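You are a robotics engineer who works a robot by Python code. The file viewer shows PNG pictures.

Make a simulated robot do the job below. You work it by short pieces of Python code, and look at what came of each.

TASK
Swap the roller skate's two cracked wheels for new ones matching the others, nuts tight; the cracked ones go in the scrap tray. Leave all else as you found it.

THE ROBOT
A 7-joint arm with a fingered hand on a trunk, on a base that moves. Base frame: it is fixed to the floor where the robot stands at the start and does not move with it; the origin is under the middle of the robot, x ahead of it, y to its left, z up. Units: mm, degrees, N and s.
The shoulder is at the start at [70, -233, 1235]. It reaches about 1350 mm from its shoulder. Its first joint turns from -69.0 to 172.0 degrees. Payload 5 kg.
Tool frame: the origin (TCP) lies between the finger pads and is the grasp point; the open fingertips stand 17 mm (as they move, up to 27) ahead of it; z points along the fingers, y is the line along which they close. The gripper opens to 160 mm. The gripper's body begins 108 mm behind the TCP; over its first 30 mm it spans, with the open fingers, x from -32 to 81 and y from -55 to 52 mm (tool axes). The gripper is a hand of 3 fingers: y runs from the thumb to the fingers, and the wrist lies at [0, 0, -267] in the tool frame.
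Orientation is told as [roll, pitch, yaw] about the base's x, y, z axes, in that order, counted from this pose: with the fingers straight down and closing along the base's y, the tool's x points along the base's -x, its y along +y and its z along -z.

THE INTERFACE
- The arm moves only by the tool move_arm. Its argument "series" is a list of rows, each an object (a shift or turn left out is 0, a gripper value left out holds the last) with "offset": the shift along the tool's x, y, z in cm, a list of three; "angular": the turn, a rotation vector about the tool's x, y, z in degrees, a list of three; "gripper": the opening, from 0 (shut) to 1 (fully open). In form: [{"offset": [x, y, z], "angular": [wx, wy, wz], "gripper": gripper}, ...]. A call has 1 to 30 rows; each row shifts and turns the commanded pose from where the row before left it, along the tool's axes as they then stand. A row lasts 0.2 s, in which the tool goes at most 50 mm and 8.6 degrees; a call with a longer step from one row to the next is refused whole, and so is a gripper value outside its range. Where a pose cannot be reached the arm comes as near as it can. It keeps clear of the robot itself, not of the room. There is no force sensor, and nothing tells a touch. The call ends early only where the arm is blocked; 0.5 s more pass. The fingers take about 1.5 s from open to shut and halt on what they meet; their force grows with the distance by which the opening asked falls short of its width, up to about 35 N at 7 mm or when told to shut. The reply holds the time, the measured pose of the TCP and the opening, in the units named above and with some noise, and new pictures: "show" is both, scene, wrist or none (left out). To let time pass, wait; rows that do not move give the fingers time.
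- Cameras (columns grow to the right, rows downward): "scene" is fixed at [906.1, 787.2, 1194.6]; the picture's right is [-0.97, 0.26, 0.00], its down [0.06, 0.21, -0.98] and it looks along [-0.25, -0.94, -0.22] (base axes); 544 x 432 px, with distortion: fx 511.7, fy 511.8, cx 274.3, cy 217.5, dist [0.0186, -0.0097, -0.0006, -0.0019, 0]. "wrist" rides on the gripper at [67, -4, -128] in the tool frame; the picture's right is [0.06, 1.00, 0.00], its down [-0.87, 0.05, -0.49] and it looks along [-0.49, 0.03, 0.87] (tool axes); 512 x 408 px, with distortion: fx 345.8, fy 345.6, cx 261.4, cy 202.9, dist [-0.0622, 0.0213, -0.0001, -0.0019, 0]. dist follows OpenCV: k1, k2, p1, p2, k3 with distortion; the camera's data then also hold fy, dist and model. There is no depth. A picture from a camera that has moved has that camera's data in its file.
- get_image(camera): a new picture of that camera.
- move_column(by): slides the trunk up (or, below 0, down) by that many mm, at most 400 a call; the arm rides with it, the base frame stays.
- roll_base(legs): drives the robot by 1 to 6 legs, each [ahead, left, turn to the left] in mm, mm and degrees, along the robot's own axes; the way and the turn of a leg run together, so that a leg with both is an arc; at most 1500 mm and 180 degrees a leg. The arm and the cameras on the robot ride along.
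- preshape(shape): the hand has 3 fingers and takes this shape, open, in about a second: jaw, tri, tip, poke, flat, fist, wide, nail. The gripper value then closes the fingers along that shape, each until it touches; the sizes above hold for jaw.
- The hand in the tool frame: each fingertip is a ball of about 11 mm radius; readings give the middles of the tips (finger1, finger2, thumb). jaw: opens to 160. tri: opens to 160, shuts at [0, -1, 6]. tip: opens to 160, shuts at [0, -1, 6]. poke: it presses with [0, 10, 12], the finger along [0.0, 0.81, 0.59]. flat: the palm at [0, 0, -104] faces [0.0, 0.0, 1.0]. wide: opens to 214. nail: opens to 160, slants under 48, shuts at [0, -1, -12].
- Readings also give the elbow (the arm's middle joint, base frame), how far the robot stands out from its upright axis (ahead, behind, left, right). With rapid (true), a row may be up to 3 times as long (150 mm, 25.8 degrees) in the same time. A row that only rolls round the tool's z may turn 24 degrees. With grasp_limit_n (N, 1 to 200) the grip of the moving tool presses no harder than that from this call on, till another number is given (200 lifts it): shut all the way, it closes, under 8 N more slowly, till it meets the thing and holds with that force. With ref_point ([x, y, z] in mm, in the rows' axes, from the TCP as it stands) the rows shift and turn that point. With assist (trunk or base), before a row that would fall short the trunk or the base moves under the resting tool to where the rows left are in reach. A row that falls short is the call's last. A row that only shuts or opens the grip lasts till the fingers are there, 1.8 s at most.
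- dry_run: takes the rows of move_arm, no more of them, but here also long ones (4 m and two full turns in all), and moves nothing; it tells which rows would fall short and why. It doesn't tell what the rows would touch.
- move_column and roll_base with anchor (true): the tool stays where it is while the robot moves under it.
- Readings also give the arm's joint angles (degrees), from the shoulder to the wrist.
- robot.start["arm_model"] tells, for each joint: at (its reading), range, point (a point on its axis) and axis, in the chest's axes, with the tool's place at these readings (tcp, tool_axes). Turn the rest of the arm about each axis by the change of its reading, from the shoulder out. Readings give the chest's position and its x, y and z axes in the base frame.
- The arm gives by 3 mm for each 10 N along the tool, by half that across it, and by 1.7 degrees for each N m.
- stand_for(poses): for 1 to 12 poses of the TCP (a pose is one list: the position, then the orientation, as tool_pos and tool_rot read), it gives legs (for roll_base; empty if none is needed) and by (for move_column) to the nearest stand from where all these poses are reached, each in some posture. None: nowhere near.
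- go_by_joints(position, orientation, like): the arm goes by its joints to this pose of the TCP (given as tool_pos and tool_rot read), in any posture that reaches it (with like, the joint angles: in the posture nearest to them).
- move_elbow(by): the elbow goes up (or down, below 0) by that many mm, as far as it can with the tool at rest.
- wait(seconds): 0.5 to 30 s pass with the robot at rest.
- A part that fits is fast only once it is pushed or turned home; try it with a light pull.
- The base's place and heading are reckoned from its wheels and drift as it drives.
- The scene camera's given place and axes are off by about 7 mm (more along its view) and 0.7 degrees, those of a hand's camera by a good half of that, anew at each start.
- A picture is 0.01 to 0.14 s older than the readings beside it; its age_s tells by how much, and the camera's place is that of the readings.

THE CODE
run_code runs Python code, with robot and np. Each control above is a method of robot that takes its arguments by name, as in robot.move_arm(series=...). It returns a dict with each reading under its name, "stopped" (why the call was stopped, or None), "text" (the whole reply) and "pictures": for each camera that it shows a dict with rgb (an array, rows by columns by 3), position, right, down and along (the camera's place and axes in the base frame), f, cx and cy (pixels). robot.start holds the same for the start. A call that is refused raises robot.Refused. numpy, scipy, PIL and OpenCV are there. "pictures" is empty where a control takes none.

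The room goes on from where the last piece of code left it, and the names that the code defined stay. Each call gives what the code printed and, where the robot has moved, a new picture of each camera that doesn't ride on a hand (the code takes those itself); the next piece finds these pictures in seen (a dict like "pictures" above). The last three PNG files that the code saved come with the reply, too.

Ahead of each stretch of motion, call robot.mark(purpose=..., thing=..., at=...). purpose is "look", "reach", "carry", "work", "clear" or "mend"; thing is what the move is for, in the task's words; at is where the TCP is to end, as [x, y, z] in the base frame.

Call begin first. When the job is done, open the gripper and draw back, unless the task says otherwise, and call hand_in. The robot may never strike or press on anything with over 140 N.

Request:
begin()

```text
The code runs in /workdir/runs/start0.
time: 0.0
tool_pos: [591.6, 273.5, 1200.4]
tool_rot: [-0.1, 0.0, -0.1]
opening: 159.8
shape: jaw
fingertips: [[14.8, 89.8, 7.0], [-15.4, 90.7, 6.5], [0.3, -91.7, 4.7]]
joint angles: [126.0, -3.9, -92.5, 91.4, -83.7, 35.6, 96.5]
elbow: [521.8, -160.1, 1561.6]
trunk travel left (down, up): [-625.0, 315.0]
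robot x, y, heading: [-1.4, -2.0, -0.1]
stands out: [649.0, 280.0, 376.0, 308.0]
chest position: [5.0, 0.1, 1233.8]
chest axes: [[1.0, 0.0, -0.0042], [0.0, 1.0, 0.0006], [0.0042, -0.0006, 1.0]]
at 0 s; pictures: scene
```

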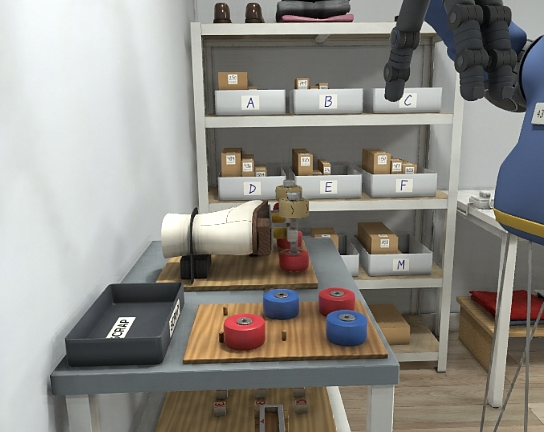

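```python
import json, os
from PIL import Image
print({k:(v if k not in('pictures',) else None) for k,v in robot.start.items()})
s=robot.get_image(camera='scene')
print(s.keys())
w=robot.get_image(camera='wrist')
def save(p,name,scale=1,crop=None):
    im=Image.fromarray(p['rgb'])
    if crop: im=im.crop(crop)
    im=im.resize((int(im.width*scale),int(im.height*scale)),Image.LANCZOS)
    im.save(name)
print({k:v for k,v in s['pictures']['scene'].items() if k!='rgb'})
print({k:v for k,v in w['pictures']['wrist'].items() if k!='rgb'})
save(s['pictures']['scene'],'s0.png',3.5,(40,160,420,432))
save(w['pictures']['wrist'],'w0.png',2)
```

```text
{'stopped': None, 'text': 'time: 0.0\ntool_pos: [591.6, 273.5, 1200.4]\ntool_rot: [-0.1, 0.0, -0.1]\nopening: 159.8\nshape: jaw\nfingertips: [[14.8, 89.8, 7.0], [-15.4, 90.7, 6.5], [0.3, -91.7, 4.7]]\njoint angles: [126.0, -3.9, -92.5, 91.4, -83.7, 35.6, 96.5]\nelbow: [521.8, -160.1, 1561.6]\ntrunk travel left (down, up): [-625.0, 315.0]\nrobot x, y, heading: [-1.4, -2.0, -0.1]\nstands out: [649.0, 280.0, 376.0, 308.0]\nchest position: [5.0, 0.1, 1233.8]\nchest axes: [[1.0, 0.0, -0.0042], [0.0, 1.0, 0.0006], [0.0042, -0.0006, 1.0]]', 'time': 0.0, 'tool_pos': [591.6, 273.5, 1200.4], 'tool_rot': [-0.1, 0.0, -0.1], 'opening': 159.8, 'shape': 'jaw', 'fingertips': [[14.8, 89.8, 7.0], [-15.4, 90.7, 6.5], [0.3, -91.7, 4.7]], 'joint angles': [126.0, -3.9, -92.5, 91.4, -83.7, 35.6, 96.5], 'elbow': [521.8, -160.1, 1561.6], 'trunk travel left (down, up)': [-625.0, 315.0], 'robot x, y, heading': [-1.4, -2.0, -0.1], 'stands out': [649.0, 280.0, 376.0, 308.0], 'chest position': [5.0, 0.1, 1233.8], 'chest axes': [[1.0, 0.0, -0.0042], [0.0, 1.0, 0.0006], [0.0042, -0.0006, 1.0]], 'pictures': None, 'arm_model': {'at': [126.05, -3.88, -92.51, 91.44, -83.69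, 35.61, 96.51], 'range': [[-66.0, 170.0], [-23.0, 147.0], [-147.0, 147.0], [2.0, 144.0], [-84.0, 84.0], [-115.0, 115.0], [-172.0, 172.0]], 'point': [[64.8, -144.5, 0.9], [64.8, -232.4, 1.0], [200.3, -221.0, 100.4], [515.4, -156.7, 329.7], [524.9, 268.8, 313.4], [580.0, 274.9, 237.2], [580.4, 274.9, 182.2]], 'axis': [[0.0, -1.0, 0.0006], [0.5918, -0.0005, -0.8061], [0.8042, 0.0681, 0.5904], [-0.5936, 0.0441, 0.8035], [0.8032, 0.0931, 0.5883], [-0.1138, 0.9935, -0.0018], [0.0077, -0.0009, -1.0]], 'slides': [False, False, False, False, False, False, False], 'tcp': [582.1, 274.7, -29.5], 'tool_axes': [[-1.0, -0.0005, -0.0077], [-0.0005, 1.0, -0.0009], [0.0077, -0.0009, -1.0]]}}
dict_keys(['stopped', 'text', 'taken', 'pictures'])
{'position': array([ 906.1,  787.2, 1194.6]), 'right': array([-0.9661,  0.2582,  0.    ]), 'down': array([ 0.0564,  0.2111, -0.9758]), 'along': array([-0.2519, -0.9427, -0.2185]), 'f': 511.7, 'cx': 274.3, 'cy': 217.5, 'fy': 511.8, 'dist': array([ 0.0186, -0.0097, -0.0006, -0.0019,  0.    ]), 'model': 'radial', 'age_s': 0.046}
{'position': array([ 526.1,  269.1, 1328.4]), 'right': array([-6.190e-02,  9.981e-01, -7.000e-04]), 'down': array([0.8698, 0.0543, 0.4905]), 'along': array([ 0.4896,  0.0296, -0.8715]), 'f': 345.8, 'cx': 261.4, 'cy': 202.9, 'fy': 345.6, 'dist': array([-0.0622,  0.0213, -0.0001, -0.0019,  0.    ]), 'model': 'radial', 'age_s': 0.036}
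at 0 s; pictures: s0.png, w0.png
```

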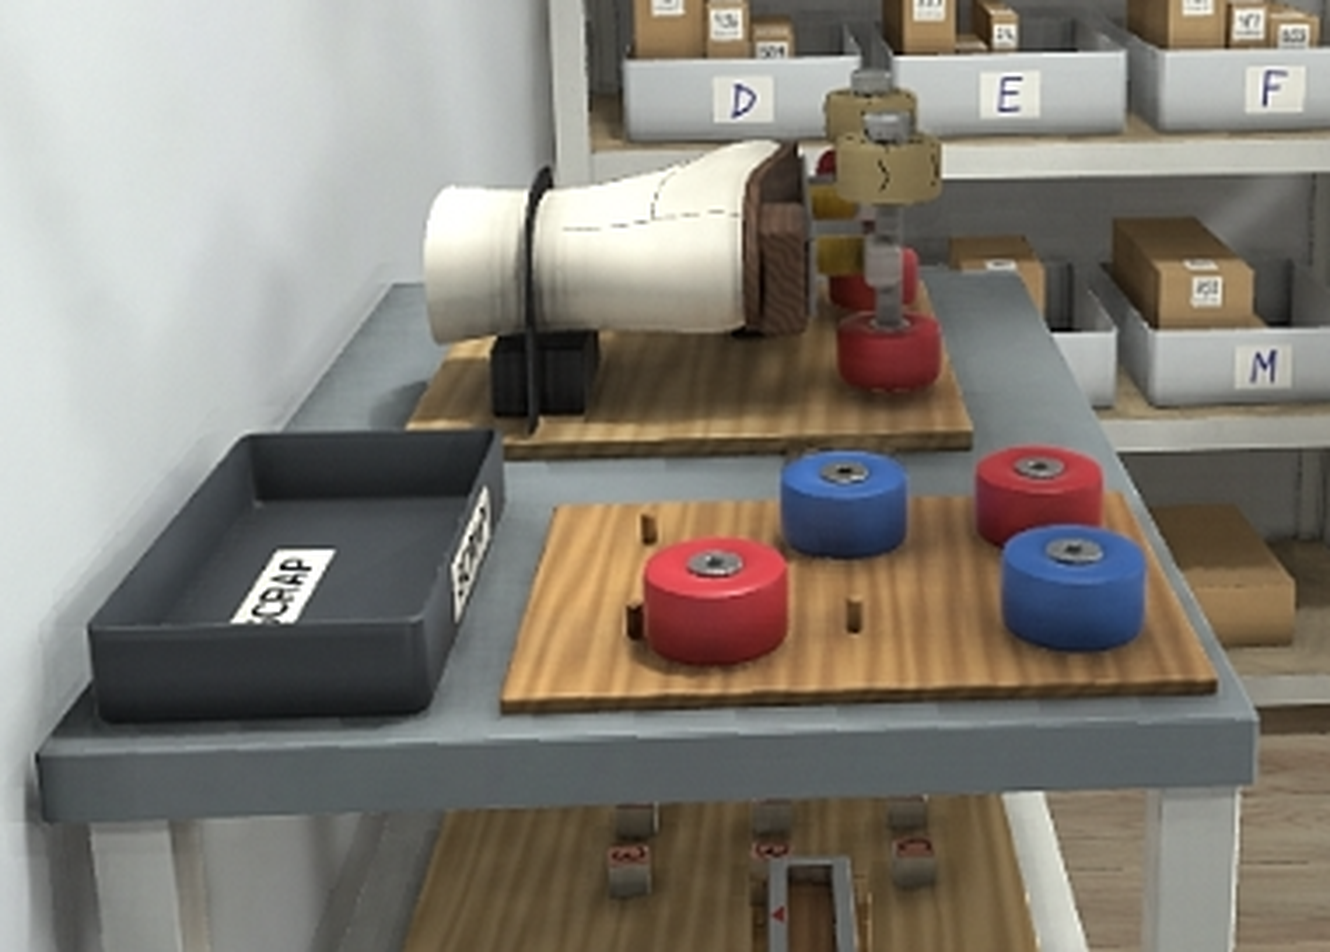

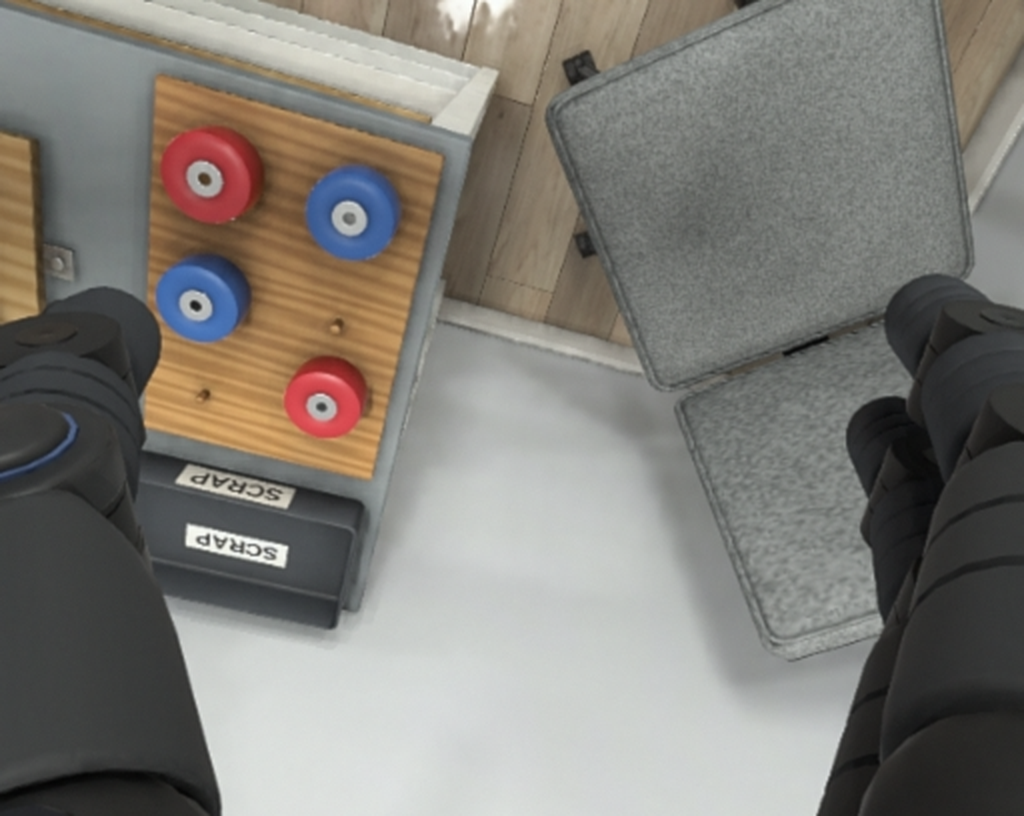

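```python
def avg(cam,n=8):
    ps=[robot.get_image(camera=cam)['pictures'][cam] for _ in range(n)]
    p=dict(ps[-1]); p['rgb']=np.clip(np.mean([q['rgb'].astype(float) for q in ps],0),0,255).round().astype(np.uint8)
    return p
S0=avg('scene',12); W0=avg('wrist',8)
save(S0,'a.png',10,(245,170,345,285))
save(S0,'b.png',6,(150,370,370,432))
save(S0,'c.png',2.2)
```

```text
at 0 s; pictures: a.png, b.png, c.png
```

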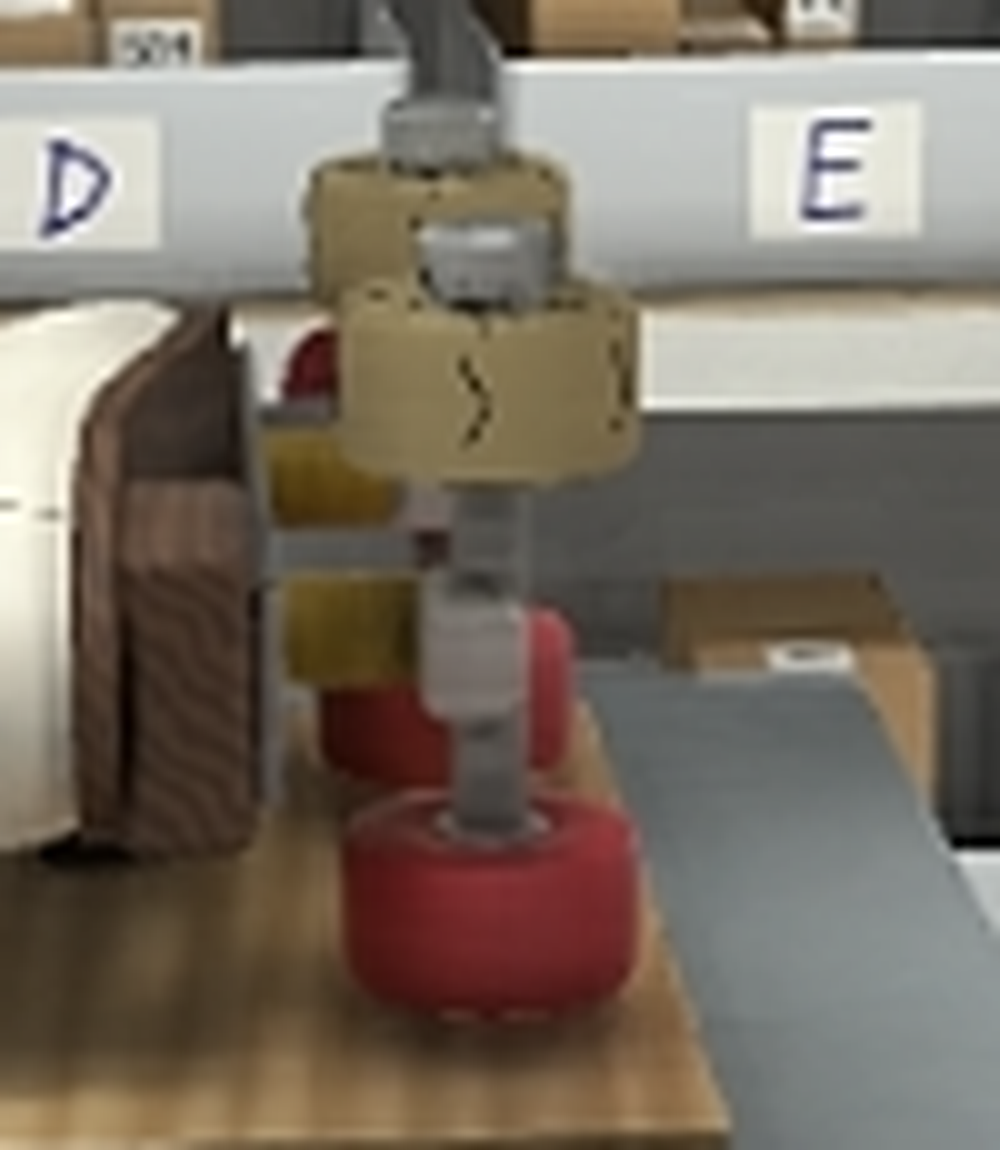

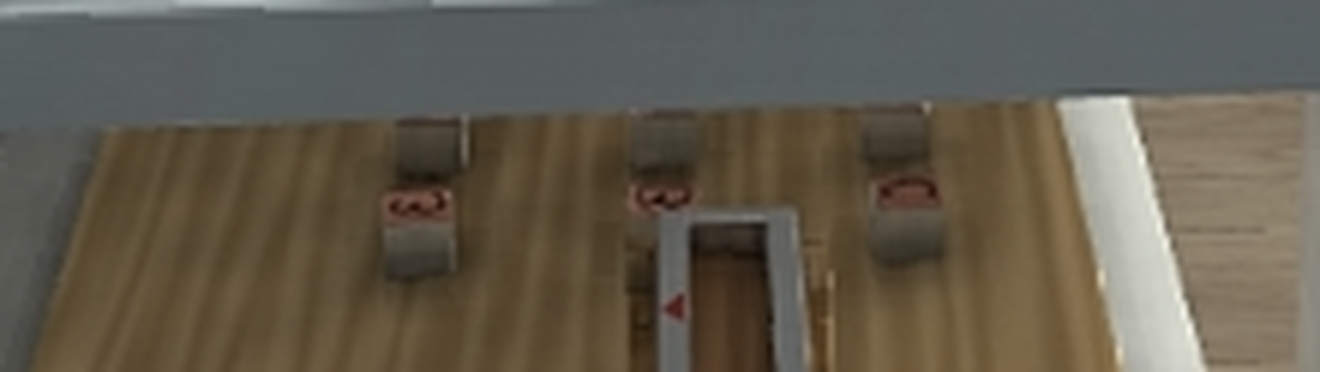

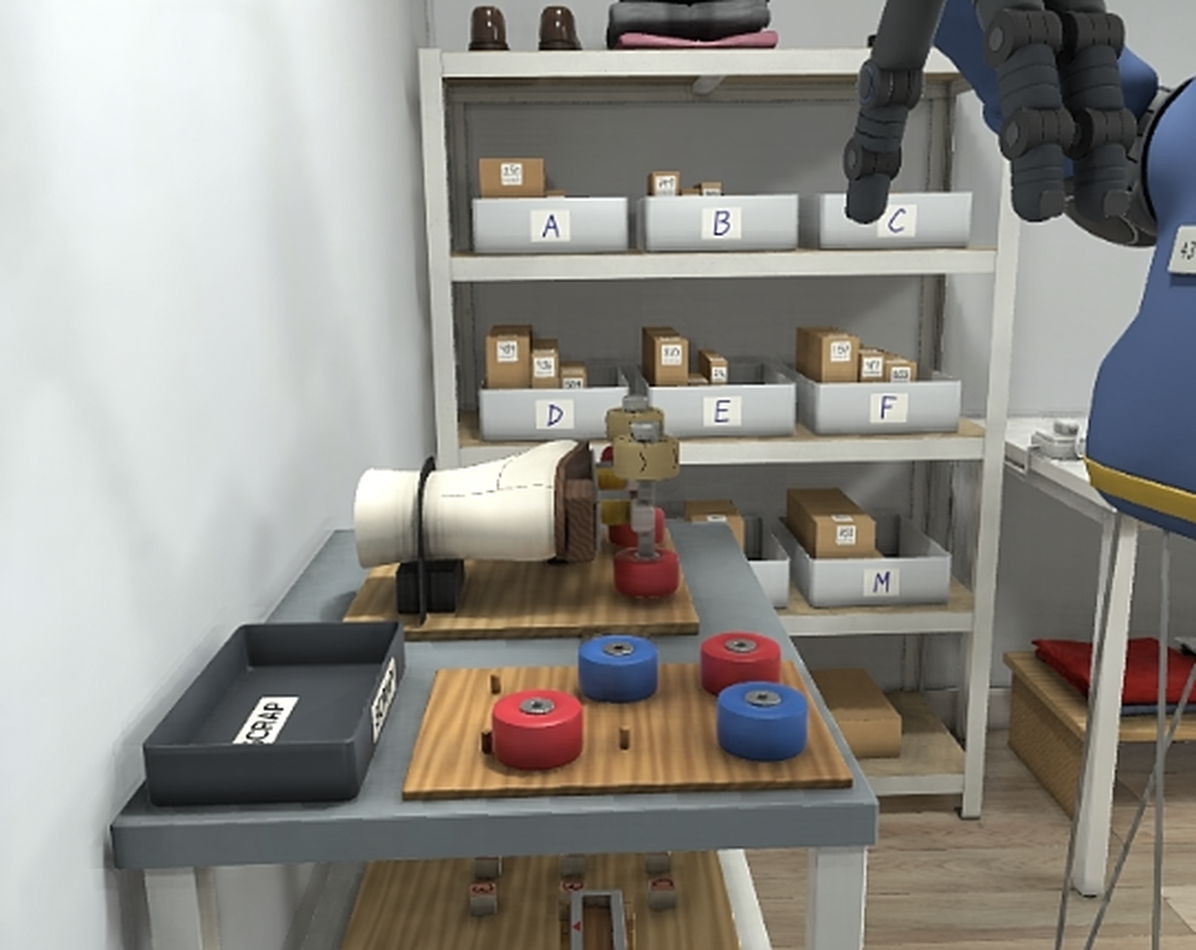

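```python
import cv2
from scipy.spatial.transform import Rotation as Rot
def Kof(p): return np.array([[p['f'],0,p['cx']],[0,p['fy'],p['cy']],[0,0,1.]])
def Rof(p):
    R=np.array([p['right'],p['down'],p['along']],float)
    U,_,Vt=np.linalg.svd(R); return U@Vt
def ray(p,u,v):
    x=cv2.undistortPoints(np.array([[[u,v]]],float),Kof(p),np.array(p['dist'],float))[0,0]
    d=Rof(p).T@np.array([x[0],x[1],1.]); return np.array(p['position'],float),d/np.linalg.norm(d)
def proj(p,X):
    X=np.atleast_2d(np.array(X,float))
    c=(X-p['position'])@Rof(p).T
    return cv2.projectPoints(c,np.zeros(3),np.zeros(3),Kof(p),np.array(p['dist'],float))[0][:,0]
def onz(p,u,v,z):
    o,d=ray(p,u,v); return o+d*(z-o[2])/d[2]
def tri(obs):
    A=np.zeros((3,3));b=np.zeros(3);rs=[ray(*o) for o in obs]
    for o,d in rs:
        M=np.eye(3)-np.outer(d,d);A+=M;b+=M@o
    X=np.linalg.solve(A,b)
    return X,[float(np.linalg.norm(np.cross(X-o,d))) for o,d in rs]
np.set_printoptions(precision=1,suppress=True)
pairs={'redA':((1037/3.5+40,467/3.5+160),(204/2,179/2)),
'blueA':((1075/3.5+40,551/3.5+160),(349/2,218/2)),
'blueB':((844/3.5+40,471/3.5+160),(195/2,305/2)),
'redB':((714/3.5+40,563/3.5+160),(321/2,407/2)),
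'peg1':((854/3.5+40,598/3.5+160),(336/2,328/2)),
'peg2':((648/3.5+40,515/3.5+160),(202/2,396/2)),
'board_c1':((1216/3.5+40,680/3.5+160),(444/2,154/2)),
'board_c2':((501/3.5+40,702/3.5+160),(372/2,478/2)),
'board_c3':((1120/3.5+40,492/3.5+160),(156/2,75/2)),
'tray_c':((424/3.5+40,622/3.5+160),(362/2,503/2)),
'tray_c2':((92/3.5+40,628/3.5+160),(336/2,627/2)),
'skb':((971/3.5+40,433/3.5+160),(36/2,141/2)),
}
for k,(a,b) in pairs.items():
    print(k,tri([(S0,a[0]-.5,a[1]-.5),(W0,b[0]-.5,b[1]-.5)]))
save(W0,'a.png',4.5,(0,20,260,260))
save(S0,'b.png',6,(175,275,400,375))
```

```text
redA (array([618.6,  82.4, 904.9]), [0.4693895910093898, 0.46938959100938216])
blueA (array([637.4, 168.8, 903.6]), [1.1520904920754182, 1.152090492075313])
blueB (array([701.8,  62.5, 903.4]), [0.3779590952984689, 0.3779590952983796])
redB (array([776.3, 139.1, 900.7]), [0.7289823806614865, 0.7289823806612282])
peg1 (array([721.7, 149.6, 884. ]), [0.694522207250091, 0.6945222072502414])
peg2 (array([785.3,  43.8, 882.4]), [2.815303275035852, 2.8153032750358085])
board_c1 (array([601.8, 223.5, 870.3]), [1.064652404479144, 1.0646524044791668])
board_c2 (array([862.3, 164.4, 865.5]), [1.464442793071336, 1.4644427930712987])
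board_c3 (array([563.6,  49.8, 875.1]), [1.4138293696757465, 1.4138293696758382])
tray_c (array([881.5, 156.2, 889.6]), [11.225864487646282, 11.22586448764648])
tray_c2 (array([1005.1,  131.2,  897.1]), [2.551444440808731, 2.5514444408088517])
skb (array([606.8, -33.8, 878.5]), [0.6646165405905465, 0.6646165405906443])
at 0 s; pictures: a.png, b.png
```

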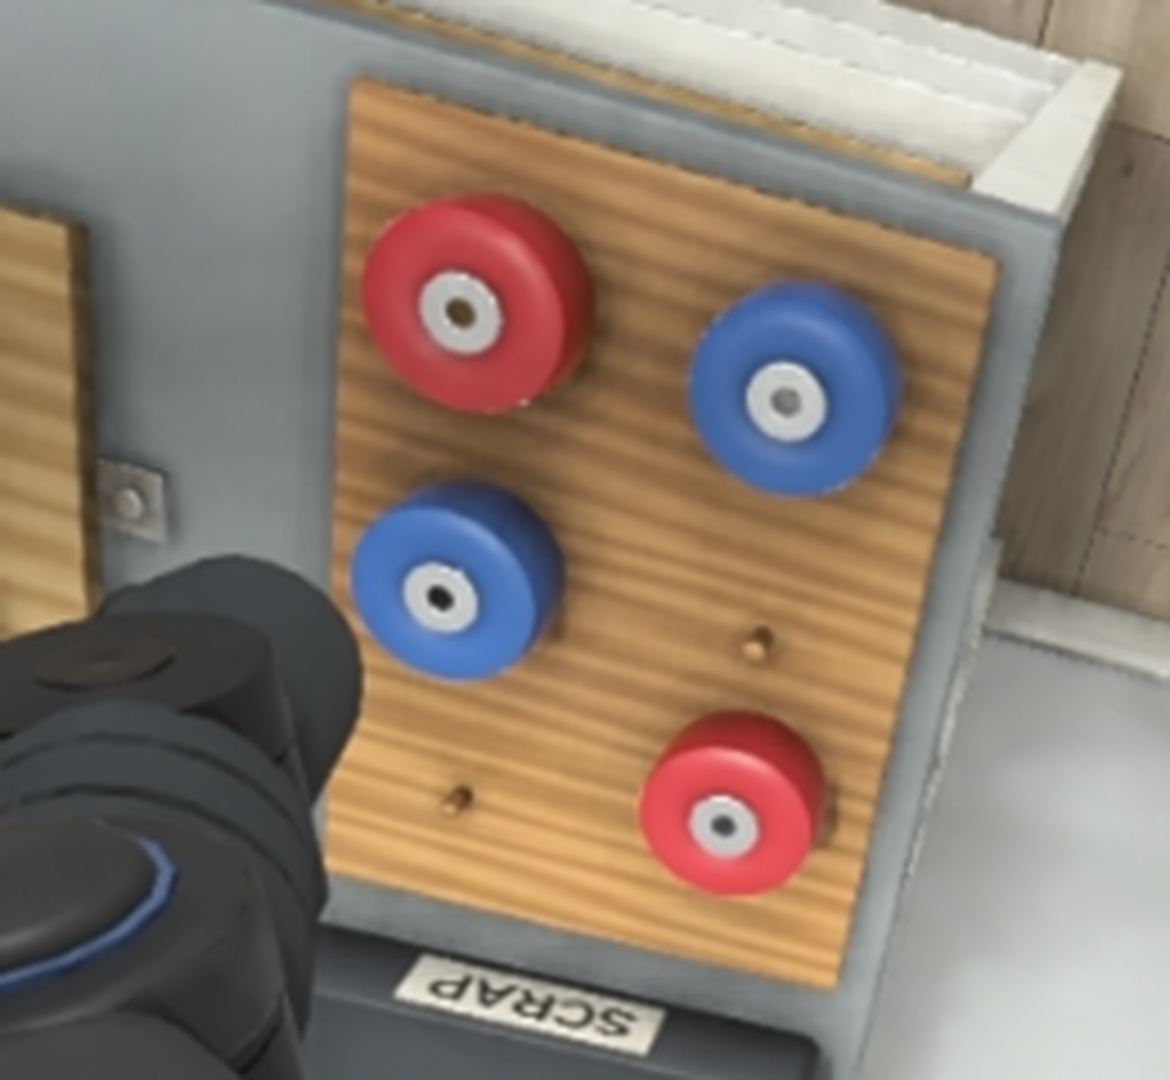

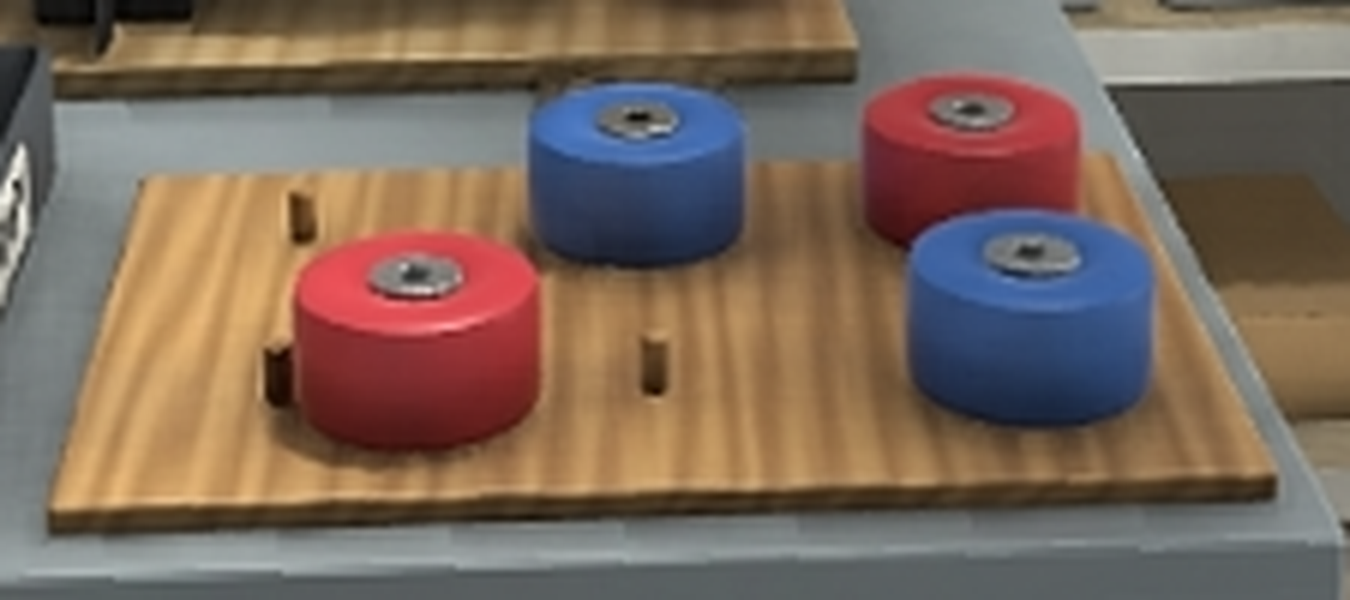

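```python
R0=np.diag([-1.,1,-1])
def Rt(rpy): return Rot.from_euler('xyz',rpy,degrees=True).as_matrix()@R0
def rpy_of(R): return Rot.from_matrix(R@R0.T).as_euler('xyz',degrees=True)
class St: pass
st=St(); st.p=np.array(robot.start['tool_pos']); st.R=Rt(robot.start['tool_rot']); st.last=robot.start
LOG=[]; PICS={}
def rows_from(poses,p=None,R=None):
    p=st.p.copy() if p is None else p; R=st.R.copy() if R is None else R
    rows=[]
    for q,Q,g in poses:
        r={'offset':(R.T@(q-p)/10).tolist(),'angular':Rot.from_matrix(R.T@Q).as_rotvec(degrees=True).tolist()}
        if g is not None: r['gripper']=float(np.clip(g,0,1))
        rows.append(r); p,R=q,Q
    return rows
def seg(p0,R_0,p1,R_1,g0=None,g1=None,step=40,ang=8,n=None,ease=True):
    rv=Rot.from_matrix(R_0.T@R_1).as_rotvec()
    L=np.linalg.norm(p1-p0);A=np.degrees(np.linalg.norm(rv))
    if n is None: n=max(1,int(np.ceil(max(L/step,A/ang))))
    out=[]
    for i in range(1,n+1):
        t=i/n
        g=None if g1 is None else (g1 if g0 is None else g0+(g1-g0)*t)
        out.append((p0+(p1-p0)*t,R_0@Rot.from_rotvec(rv*t).as_matrix(),g))
    return out
def show(r):
    print('t',r['time'],'pos',r['tool_pos'],'rot',r['tool_rot'],'open',r['opening'],'stop',r['stopped'])
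    print('  tips',r['fingertips'],'J',r['joint angles'])
def run(poses,**kw):
    rows=rows_from(poses)
    for i in range(0,len(rows),30):
        r=robot.move_arm(series=rows[i:i+30],**kw)
        st.last=r; LOG.append(r)
        if r['stopped']:
            st.p=np.array(r['tool_pos']);st.R=Rt(r['tool_rot']); print(r['text']); return r
        k=min(i+30,len(rows))-1
        st.p,st.R=poses[k][0].copy(),poses[k][1].copy()
    show(r); return r
ps=seg(st.p,st.R,np.array([608.,60,1175]),Rt([0,0,-25]))
ps+=seg(ps[-1][0],ps[-1][1],np.array([626.,-114,1120]),Rt([0,0,-55]))
ps+=seg(ps[-1][0],ps[-1][1],np.array([626.,-114,1030]),Rt([0,0,-55]))
d=robot.dry_run(series=rows_from(ps)); print(d)
```

```text
{'stopped': None, 'text': 'every row is in reach\nfingertips at the last pose, as now bent (base frame): [[691.0, -49.0, 1023.0], [709.0, -74.0, 1023.0], [551.0, -166.0, 1024.0]]', 'every row is in reach': '', 'fingertips at the last pose, as now bent (base frame)': [[691.0, -49.0, 1023.0], [709.0, -74.0, 1023.0], [551.0, -166.0, 1024.0]], 'pictures': {}}
at 0 s; pictures: scene
```

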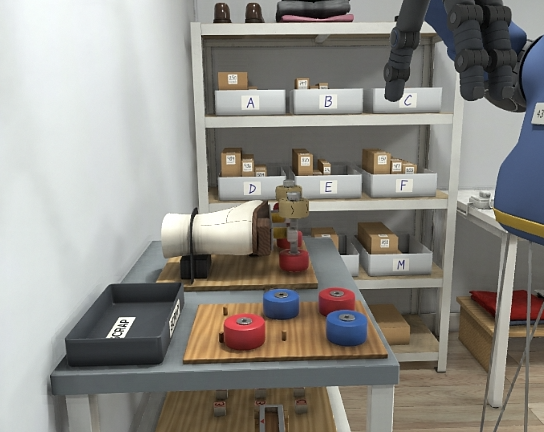

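```python
robot.mark(purpose='reach',thing='nut of the near cracked wheel',at=[626,-114,1030])
r=run(seg(st.p,st.R,np.array([612.,40,1165]),Rt([0,0,-20])))
def snap(name,n=6):
    p=avg('wrist',n); p['tool_pos']=np.array(st.last['tool_pos']);p['tool_rot']=np.array(st.last['tool_rot']);p['cmd']=(st.p.copy(),st.R.copy()); p['J']=st.last['joint angles']; p['tips']=st.last['fingertips']
    PICS[name]=p; return p
W1=snap('W1'); save(W1,'a.png',2.5)
print(r['text'])
```

```text
t 2.5 pos [607.5, 39.9, 1163.4] rot [0.1, 0.2, -19.8] open 159.9 stop None
  tips [[14.6, 90.4, 6.1], [-14.2, 89.7, 6.0], [0.3, -91.7, 4.7]] J [132.8, 18.1, -106.3, 113.7, -71.0, 36.1, 115.7]
time: 2.5
tool_pos: [607.5, 39.9, 1163.4]
tool_rot: [0.1, 0.2, -19.8]
opening: 159.9
shape: jaw
fingertips: [[14.6, 90.4, 6.1], [-14.2, 89.7, 6.0], [0.3, -91.7, 4.7]]
joint angles: [132.8, 18.1, -106.3, 113.7, -71.0, 36.1, 115.7]
elbow: [476.5, -373.4, 1600.1]
joints allow a turn about the tool's z of: [50.0, -300.0]
trunk travel left (down, up): [-625.0, 315.0]
robot x, y, heading: [-1.4, -2.0, -0.1]
stands out: [668.0, 280.0, 280.0, 458.0]
chest position: [4.3, -3.3, 1234.7]
chest axes: [[1.0, -0.0001, -0.004], [0.0001, 1.0, 0.0023], [0.004, -0.0023, 1.0]]
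at 2 s; pictures: scene, a.png
```

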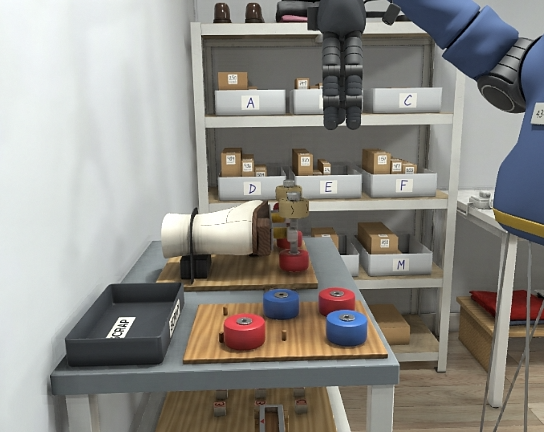

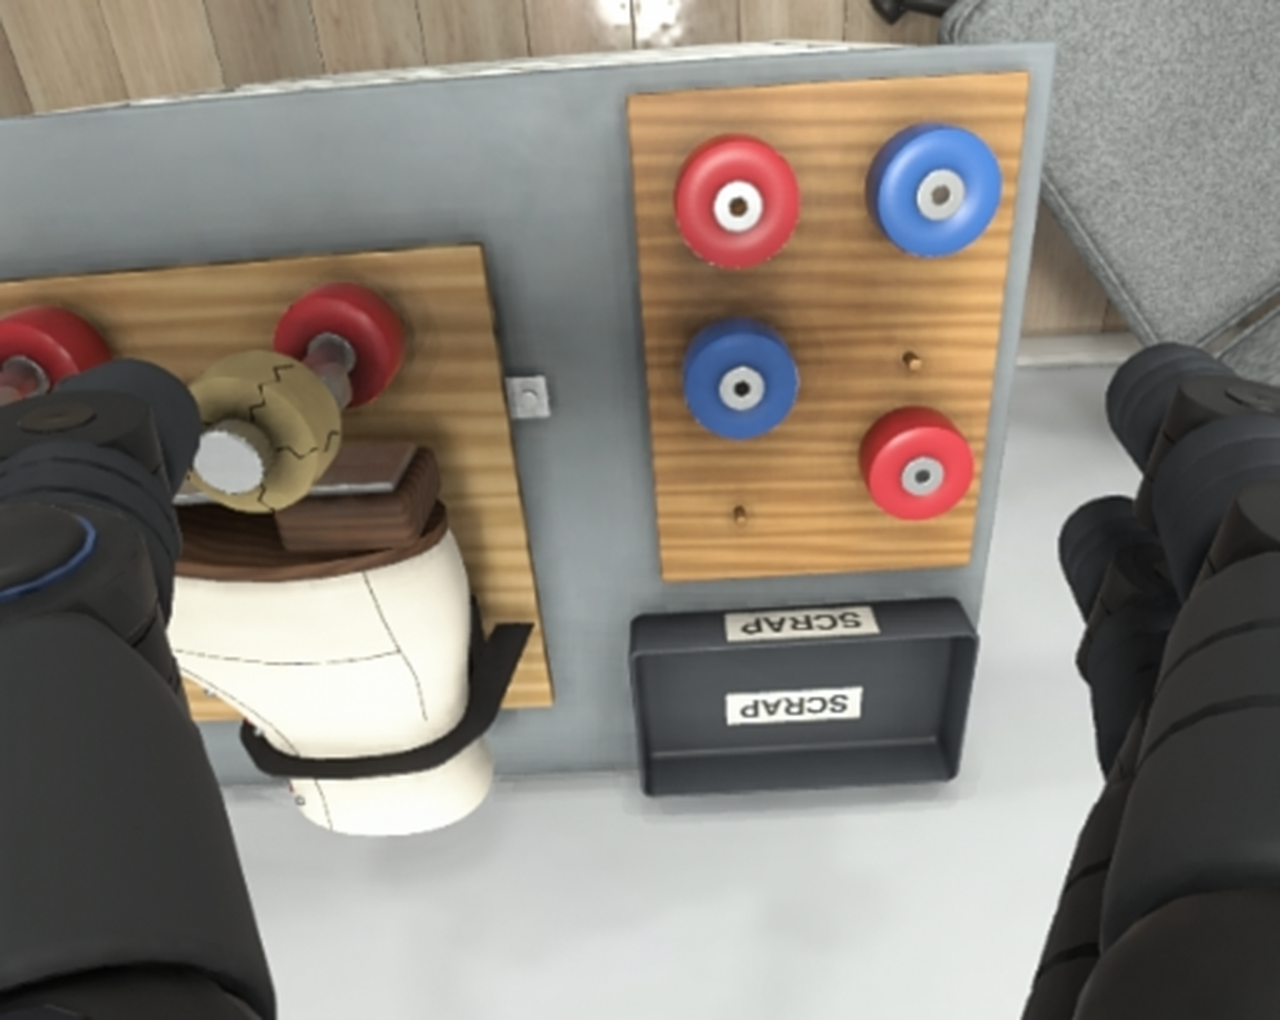

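```python
def campose_stats(n=10):
    ps=[robot.get_image(camera='wrist')['pictures']['wrist'] for _ in range(n)]
    P=np.array([p['position'] for p in ps]); A=np.array([np.r_[p['right'],p['down'],p['along']] for p in ps])
    return P,A
P,A=campose_stats()
np.set_printoptions(precision=4)
print(P,A.std(0))
Rtool=Rt(st.last['tool_rot'])
print(Rtool.T@(P.mean(0)-st.last['tool_pos']), A.mean(0).reshape(3,3)@Rtool)
Rtool=Rt(robot.start['tool_rot'])
print(Rtool.T@(W0['position']-robot.start['tool_pos']), Rof(W0)@Rtool)
np.set_printoptions(precision=1)
print(tri([(W1,227/2.5-.5,459/2.5-.5),(S0,293.4-.5,193.6-.5)]))
print(tri([(W1,738/2.5-.5,206/2.5-.5),(W0,460/4.5-.5,312/4.5+20-.5)]))
print(tri([(W1,940/2.5-.5,194/2.5-.5),(W0,786/4.5-.5,401/4.5+20-.5)]))
print(tri([(W1,741/2.5-.5,388/2.5-.5),(W0,440/4.5-.5,597/4.5+20-.5)]))
print(tri([(W1,922/2.5-.5,476/2.5-.5),(W0,723/4.5-.5,825/4.5+20-.5)]))
save(W1,'a.png',9,(55,105,175,215))
save(W1,'b.png',6,(240,20,420,240))
```

```text
[[ 544.3   58.1 1291.5]
 [ 544.3   58.1 1291.5]
 [ 544.3   58.1 1291.5]
 [ 544.3   58.1 1291.5]
 [ 544.3   58.1 1291.5]
 [ 544.3   58.1 1291.5]
 [ 544.3   58.1 1291.5]
 [ 544.3   58.1 1291.5]
 [ 544.3   58.1 1291.5]
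 [ 544.3   58.1 1291.5]] [0. 0. 0. 0. 0. 0. 0. 0. 0.]
[  66.0754   -4.061  -127.8774] [[ 0.0602  0.9981  0.001 ]
 [-0.8689  0.0528 -0.4923]
 [-0.4914  0.0288  0.8704]]
[  65.4922   -4.7377 -127.9919] [[ 0.0636  0.998  -0.001 ]
 [-0.8697  0.055  -0.4906]
 [-0.4895  0.0321  0.8714]]
(array([ 627. , -118.3, 1028.9]), [1.0623418038335761, 1.0623418038335453])
(array([622.4,  74.9, 887.7]), [0.1268834405093997, 0.12688344050919334])
(array([642.7, 164.3, 886.6]), [0.31106898913688796, 0.3110689891366671])
(array([708.2,  55.3, 887.3]), [0.1204397017951186, 0.12043970179495556])
(array([782.8, 135.8, 887.7]), [0.017303706441299183, 0.0173037064412909])
at 2 s; pictures: a.png, b.png
```

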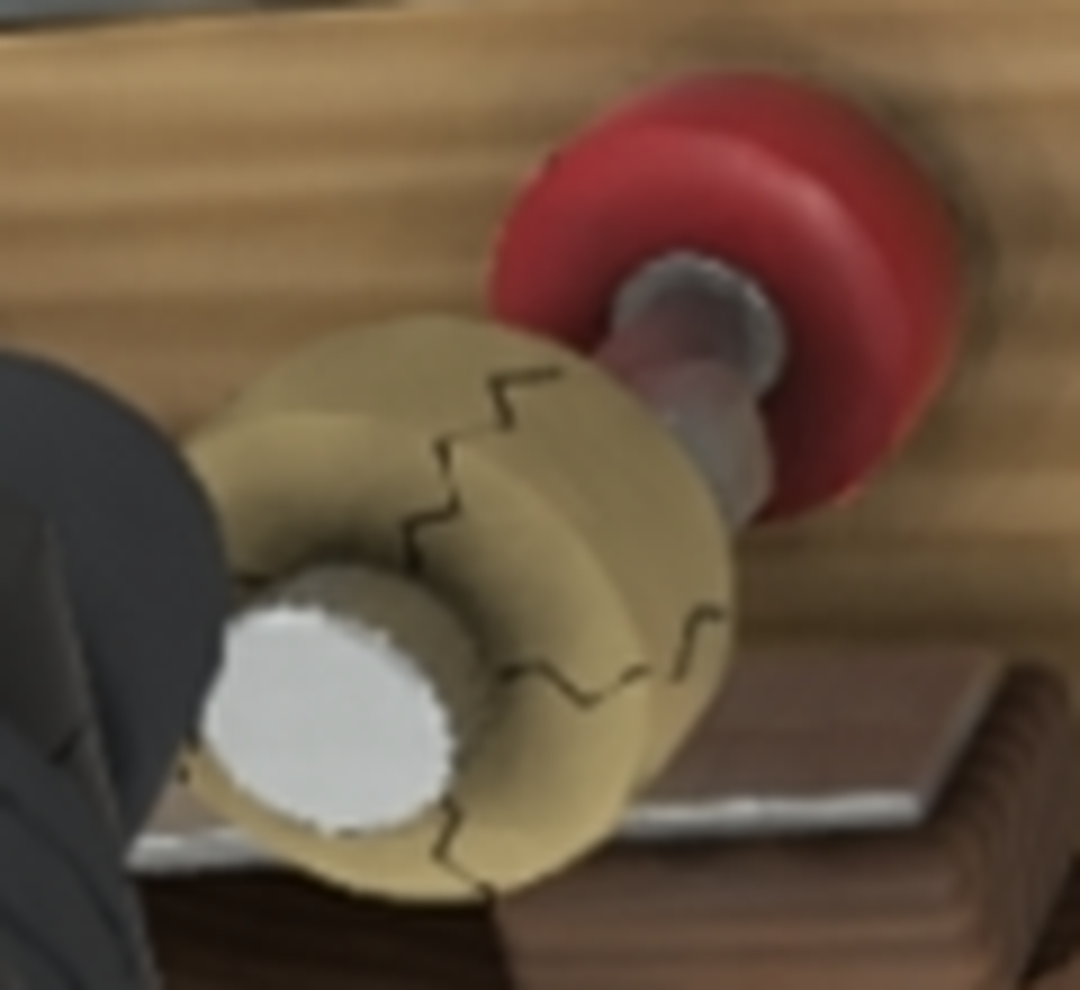

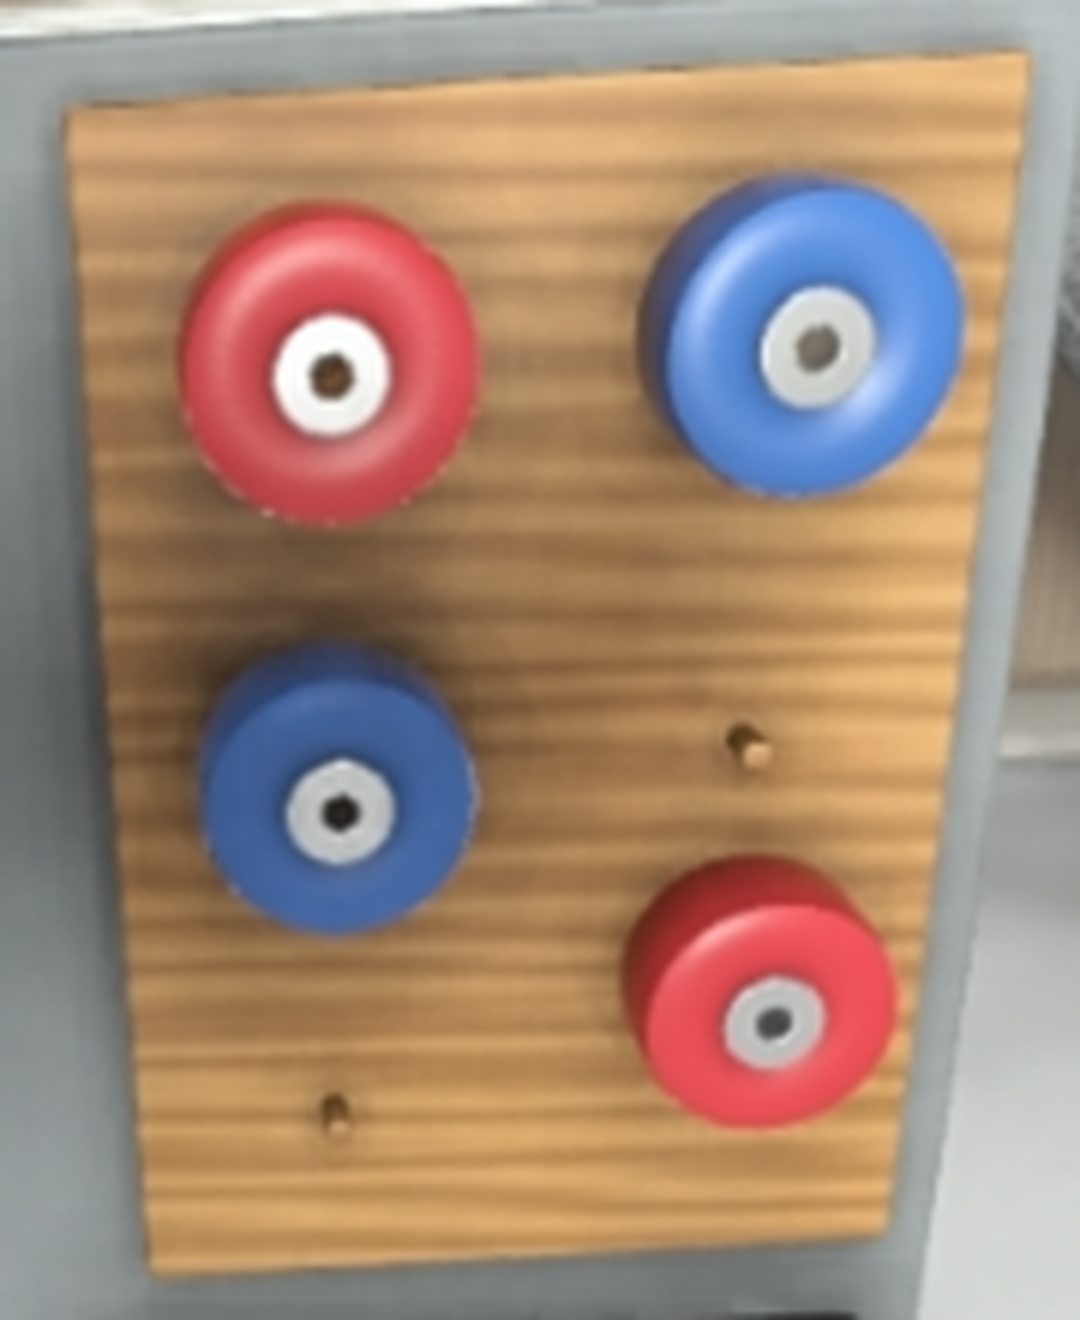

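```python
from scipy.optimize import least_squares
PICS['W0']=W0; PICS['S0']=S0
def cz(x,y,s,ox=0,oy=0): return (x/s+ox-.5,y/s+oy-.5)
OBS={
'redA':{'S0':cz(972,110,6,175,275),'W0':cz(460,312,4.5,0,20),'W1':cz(331,375,6,240,20)},
'blueA':{'S0':cz(1031,253,6,175,275),'W0':cz(786,401,4.5,0,20),'W1':cz(818,347,6,240,20)},
'blueB':{'S0':cz(638,119,6,175,275),'W0':cz(440,597,4.5,0,20),'W1':cz(340,812,6,240,20)},
'redB':{'S0':cz(415,275,6,175,275),'W0':cz(723,825,4.5,0,20),'W1':cz(774,1022,6,240,20)},
'peg1':{'S0':cz(654,338,6,175,275),'W0':cz(755,649,4.5,0,20),'W1':cz(756,753,6,240,20)},
'peg2':{'S0':cz(300,194,6,175,275),'W0':cz(451,807,4.5,0,20),'W1':cz(338,1123,6,240,20)},
'c1':{'S0':cz(1277,473,6,175,275),'W0':cz(1000,261,4.5,0,20),'W1':cz(1029,49,6,240,20)},
'c2':{'S0':cz(49,513,6,175,275),'W0':cz(836,989,4.5,0,20),'W1':cz(887,1233,6,240,20)},
'c3':{'S0':cz(1112,154,6,175,275),'W0':cz(352,77,4.5,0,20),'W1':cz(66,110,6,240,20)},
'c4':{'S0':cz(142,179,6,175,275),'W1':cz(150,1276,6,240,20)},
'skb':{'S0':cz(857,50,6,175,275),'W0':cz(70,224,4.5,0,20),'W1':cz(480,244,2.5)},
'nut1':{'S0':cz(486,236,10,245,170),'W1':cz(327,719,9,55,105)},
'bolt':{'W0':cz(128,502,4.5,0,20),'W1':cz(530,396,2.5)},
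}
def corr(p,d):
    q=dict(p); R=Rof(p)
    q['position']=np.array(p['position'])+R.T@d[:3]
    R2=Rot.from_rotvec(np.radians(d[3:6])).as_matrix()@R
    q['right'],q['down'],q['along']=R2; return q
dS=np.zeros(6); dW=np.zeros(6)
def BA(OBS,sig=0.4,verbose=True):
    global dS,dW,PT
    names=list(OBS); pics=sorted({k for o in OBS.values() for k in o if k[0]!='S'})
    X0=np.array([tri([(PICS[k],*uv) for k,uv in OBS[n].items()])[0] for n in names])
    def cams(x):
        C={}
        for k in {k for o in OBS.values() for k in o}:
            if k[0]=='S': C[k]=corr(PICS[k],x[:6])
            else:
                i=pics.index(k); C[k]=corr(PICS[k],x[6:12]+x[12+6*i:18+6*i])
        return C
    n0=12+6*len(pics)
    def res(x):
        C=cams(x); X=x[n0:].reshape(-1,3); r=[]
        for k,c in C.items():
            idx=[i for i,n in enumerate(names) if k in OBS[n]]
            r.append(((proj(c,X[idx])-np.array([OBS[names[i]][k] for i in idx]))/sig).ravel())
        r.append(x[:6]/[5,5,8,.6,.6,.6]); r.append(x[6:12]/[3,3,4.5,.35,.35,.35])
        r.append((x[12:n0].reshape(-1,6)/[.3,.3,.3,.06,.06,.06]).ravel())
        return np.concatenate(r)
    s=least_squares(res,np.r_[np.zeros(n0),X0.ravel()],loss='soft_l1',f_scale=2)
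    dS=s.x[:6];dW=s.x[6:12]; PT=dict(zip(names,s.x[n0:].reshape(-1,3)))
    sd=np.sqrt(np.diag(np.linalg.inv(s.jac.T@s.jac)))
    C=cams(s.x)
    if verbose:
        print('dS',dS.round(2).tolist(),'dW',dW.round(2).tolist(),'sd',sd[6:12].round(2).tolist(),'cost',s.cost)
        for i,n in enumerate(names):
            print(n,PT[n],sd[n0+3*i:n0+3*i+3],{k:round(float(np.linalg.norm(proj(C[k],PT[n])[0]-uv)),1) for k,uv in OBS[n].items()})
    return s
s=BA(OBS)
```

```text
dS [0.33, 4.34, 2.97, 0.52, 0.45, -0.38] dW [-0.65, 0.98, -2.73, -0.06, -0.09, -0.07] sd [2.29, 2.63, 3.8, 0.28, 0.19, 0.19] cost 9.789632344570869
redA [621.6  75.1 889.9] [3.4 2.5 4.9] {'S0': 0.2, 'W0': 0.2, 'W1': 0.0}
blueA [641.7 164.8 890.4] [3.4 2.5 4.6] {'S0': 0.1, 'W0': 0.1, 'W1': 0.0}
blueB [707.4  55.7 889.5] [3.8 2.7 4.9] {'S0': 0.3, 'W0': 0.2, 'W1': 0.2}
redB [782.3 136.2 889.8] [4.  2.9 4.6] {'S0': 0.1, 'W0': 0.3, 'W1': 0.2}
peg1 [727.4 145.5 870.9] [3.8 2.8 4.7] {'S0': 0.3, 'W0': 0.1, 'W1': 0.2}
peg2 [792.6  36.6 869.5] [4.3 3.  5. ] {'S0': 0.8, 'W0': 0.1, 'W1': 0.6}
c1 [605.6 221.2 857.7] [3.3 2.5 4.7] {'S0': 0.2, 'W0': 0.5, 'W1': 0.3}
c2 [869.8 162.6 856.5] [4.5 3.2 4.7] {'S0': 0.2, 'W0': 0.2, 'W1': 0.4}
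c3 [565.2  39.6 857.1] [3.2 2.5 5.2] {'S0': 0.2, 'W0': 0.1, 'W1': 0.2}
c4 [829.5 -20.2 855.9] [4.6 3.2 5.2] {'S0': 0.2, 'W1': 0.2}
skb [608.6 -50.2 860. ] [3.5 2.8 5.5] {'S0': 0.2, 'W0': 0.3, 'W1': 0.2}
nut1 [ 631.6 -129.3 1014.1] [3.5 3.2 5.2] {'S0': 0.1, 'W1': 0.0}
bolt [692.2 -54.6 859.6] [4.  3.1 5.6] {'W0': 0.4, 'W1': 0.3}
at 2 s; pictures: none, as the robot has not moved
```

```python
robot.mark(purpose='reach',thing='nut of the near cracked wheel',at=[632,-129,1012])
st.p=np.array(st.last['tool_pos']); 
r=run(seg(st.p,st.R,np.array([632.,-129,1085]),Rt([0,0,-55])))
W2=snap('W2'); save(W2,'a.png',2.5)
print(r['text'])
```

```text
t 4.0 pos [635.4, -123.8, 1083.8] rot [-0.1, 0.1, -54.7] open 159.9 stop None
  tips [[14.6, 90.4, 6.1], [-14.2, 89.7, 6.0], [0.3, -91.7, 4.7]] J [131.5, 32.3, -116.8, 120.7, -70.0, 27.8, 139.7]
time: 4.0
tool_pos: [635.4, -123.8, 1083.8]
tool_rot: [-0.1, 0.1, -54.7]
opening: 159.9
shape: jaw
fingertips: [[14.6, 90.4, 6.1], [-14.2, 89.7, 6.0], [0.3, -91.7, 4.7]]
joint angles: [131.5, 32.3, -116.8, 120.7, -70.0, 27.8, 139.7]
elbow: [451.8, -507.9, 1546.6]
joints allow a turn about the tool's z of: [30.0, -310.0]
trunk travel left (down, up): [-625.0, 315.0]
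robot x, y, heading: [-1.4, -2.0, -0.1]
stands out: [734.0, 280.0, 280.0, 603.0]
chest position: [5.7, -3.1, 1234.1]
chest axes: [[1.0, 0.0, -0.004], [0.0, 1.0, 0.003], [0.004, -0.003, 1.0]]
at 4 s; pictures: scene, a.png
```

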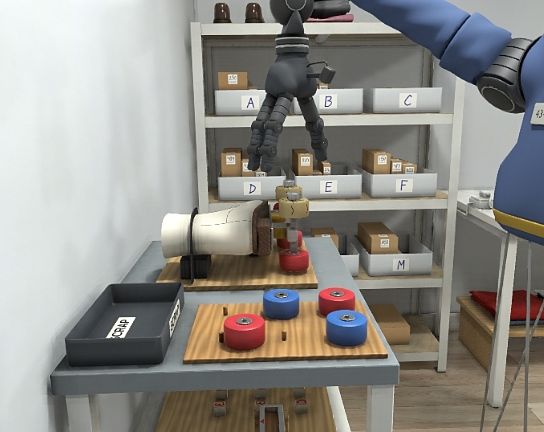

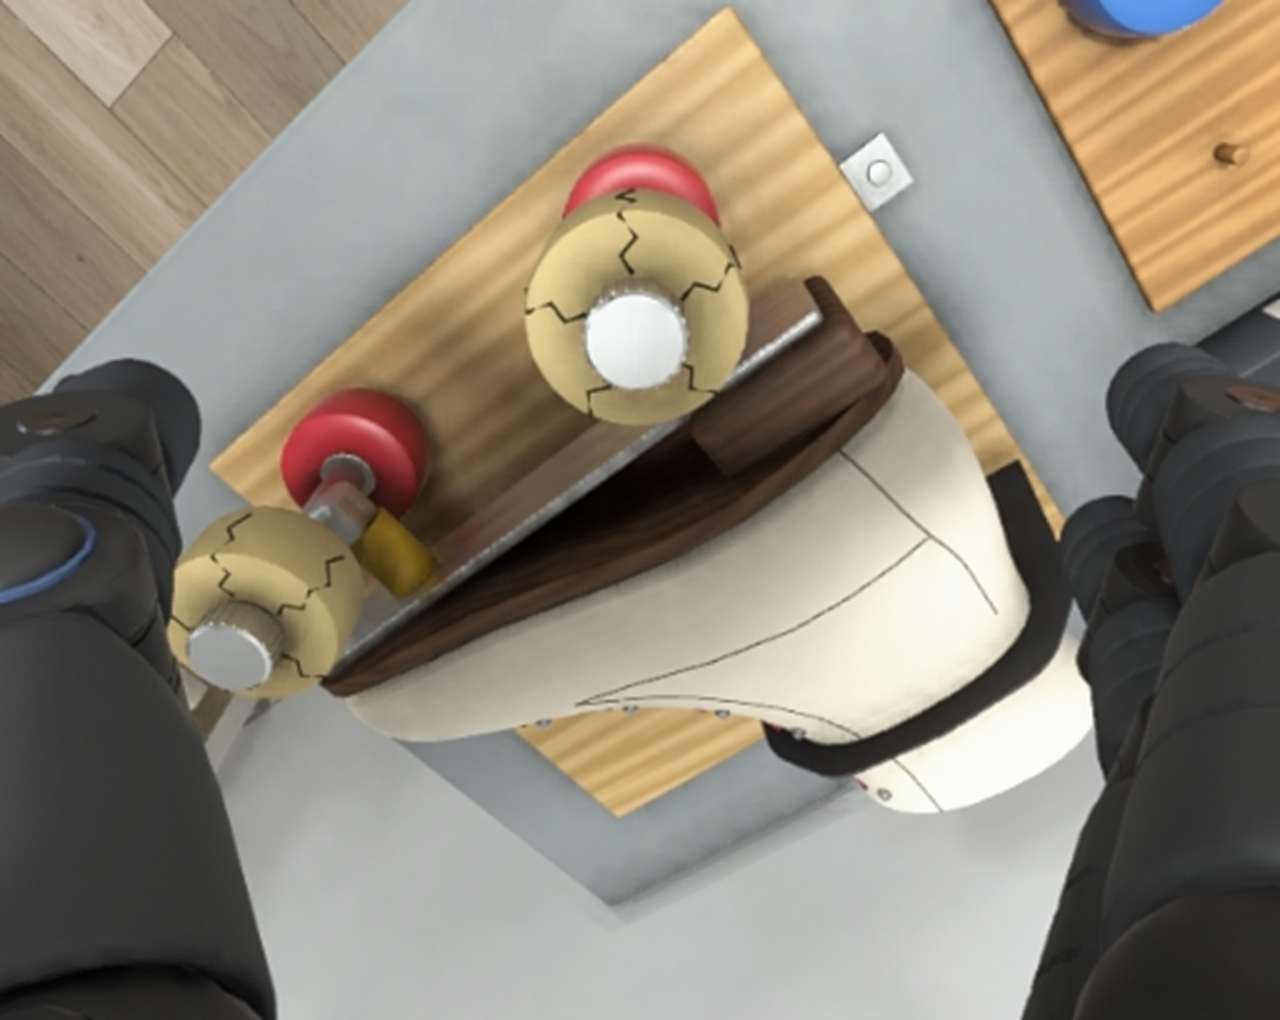

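```python
Rtool=Rt(st.last['tool_rot'])
np.set_printoptions(precision=4)
print(Rtool.T@(W2['position']-st.last['tool_pos']), Rof(W2)@Rtool)
np.set_printoptions(precision=1)
save(W2,'a.png',10,(200,55,310,180))
save(W2,'b.png',9,(60,150,180,285))
S1=avg('scene',12);PICS['S1']=S1
save(S1,'c.png',12,(255,150,335,230))
```

```text
[  65.185    -5.4452 -128.0771] [[ 0.0631  0.998  -0.0031]
 [-0.8679  0.0533 -0.4939]
 [-0.4927  0.0338  0.8695]]
at 4 s; pictures: a.png, b.png, c.png
```

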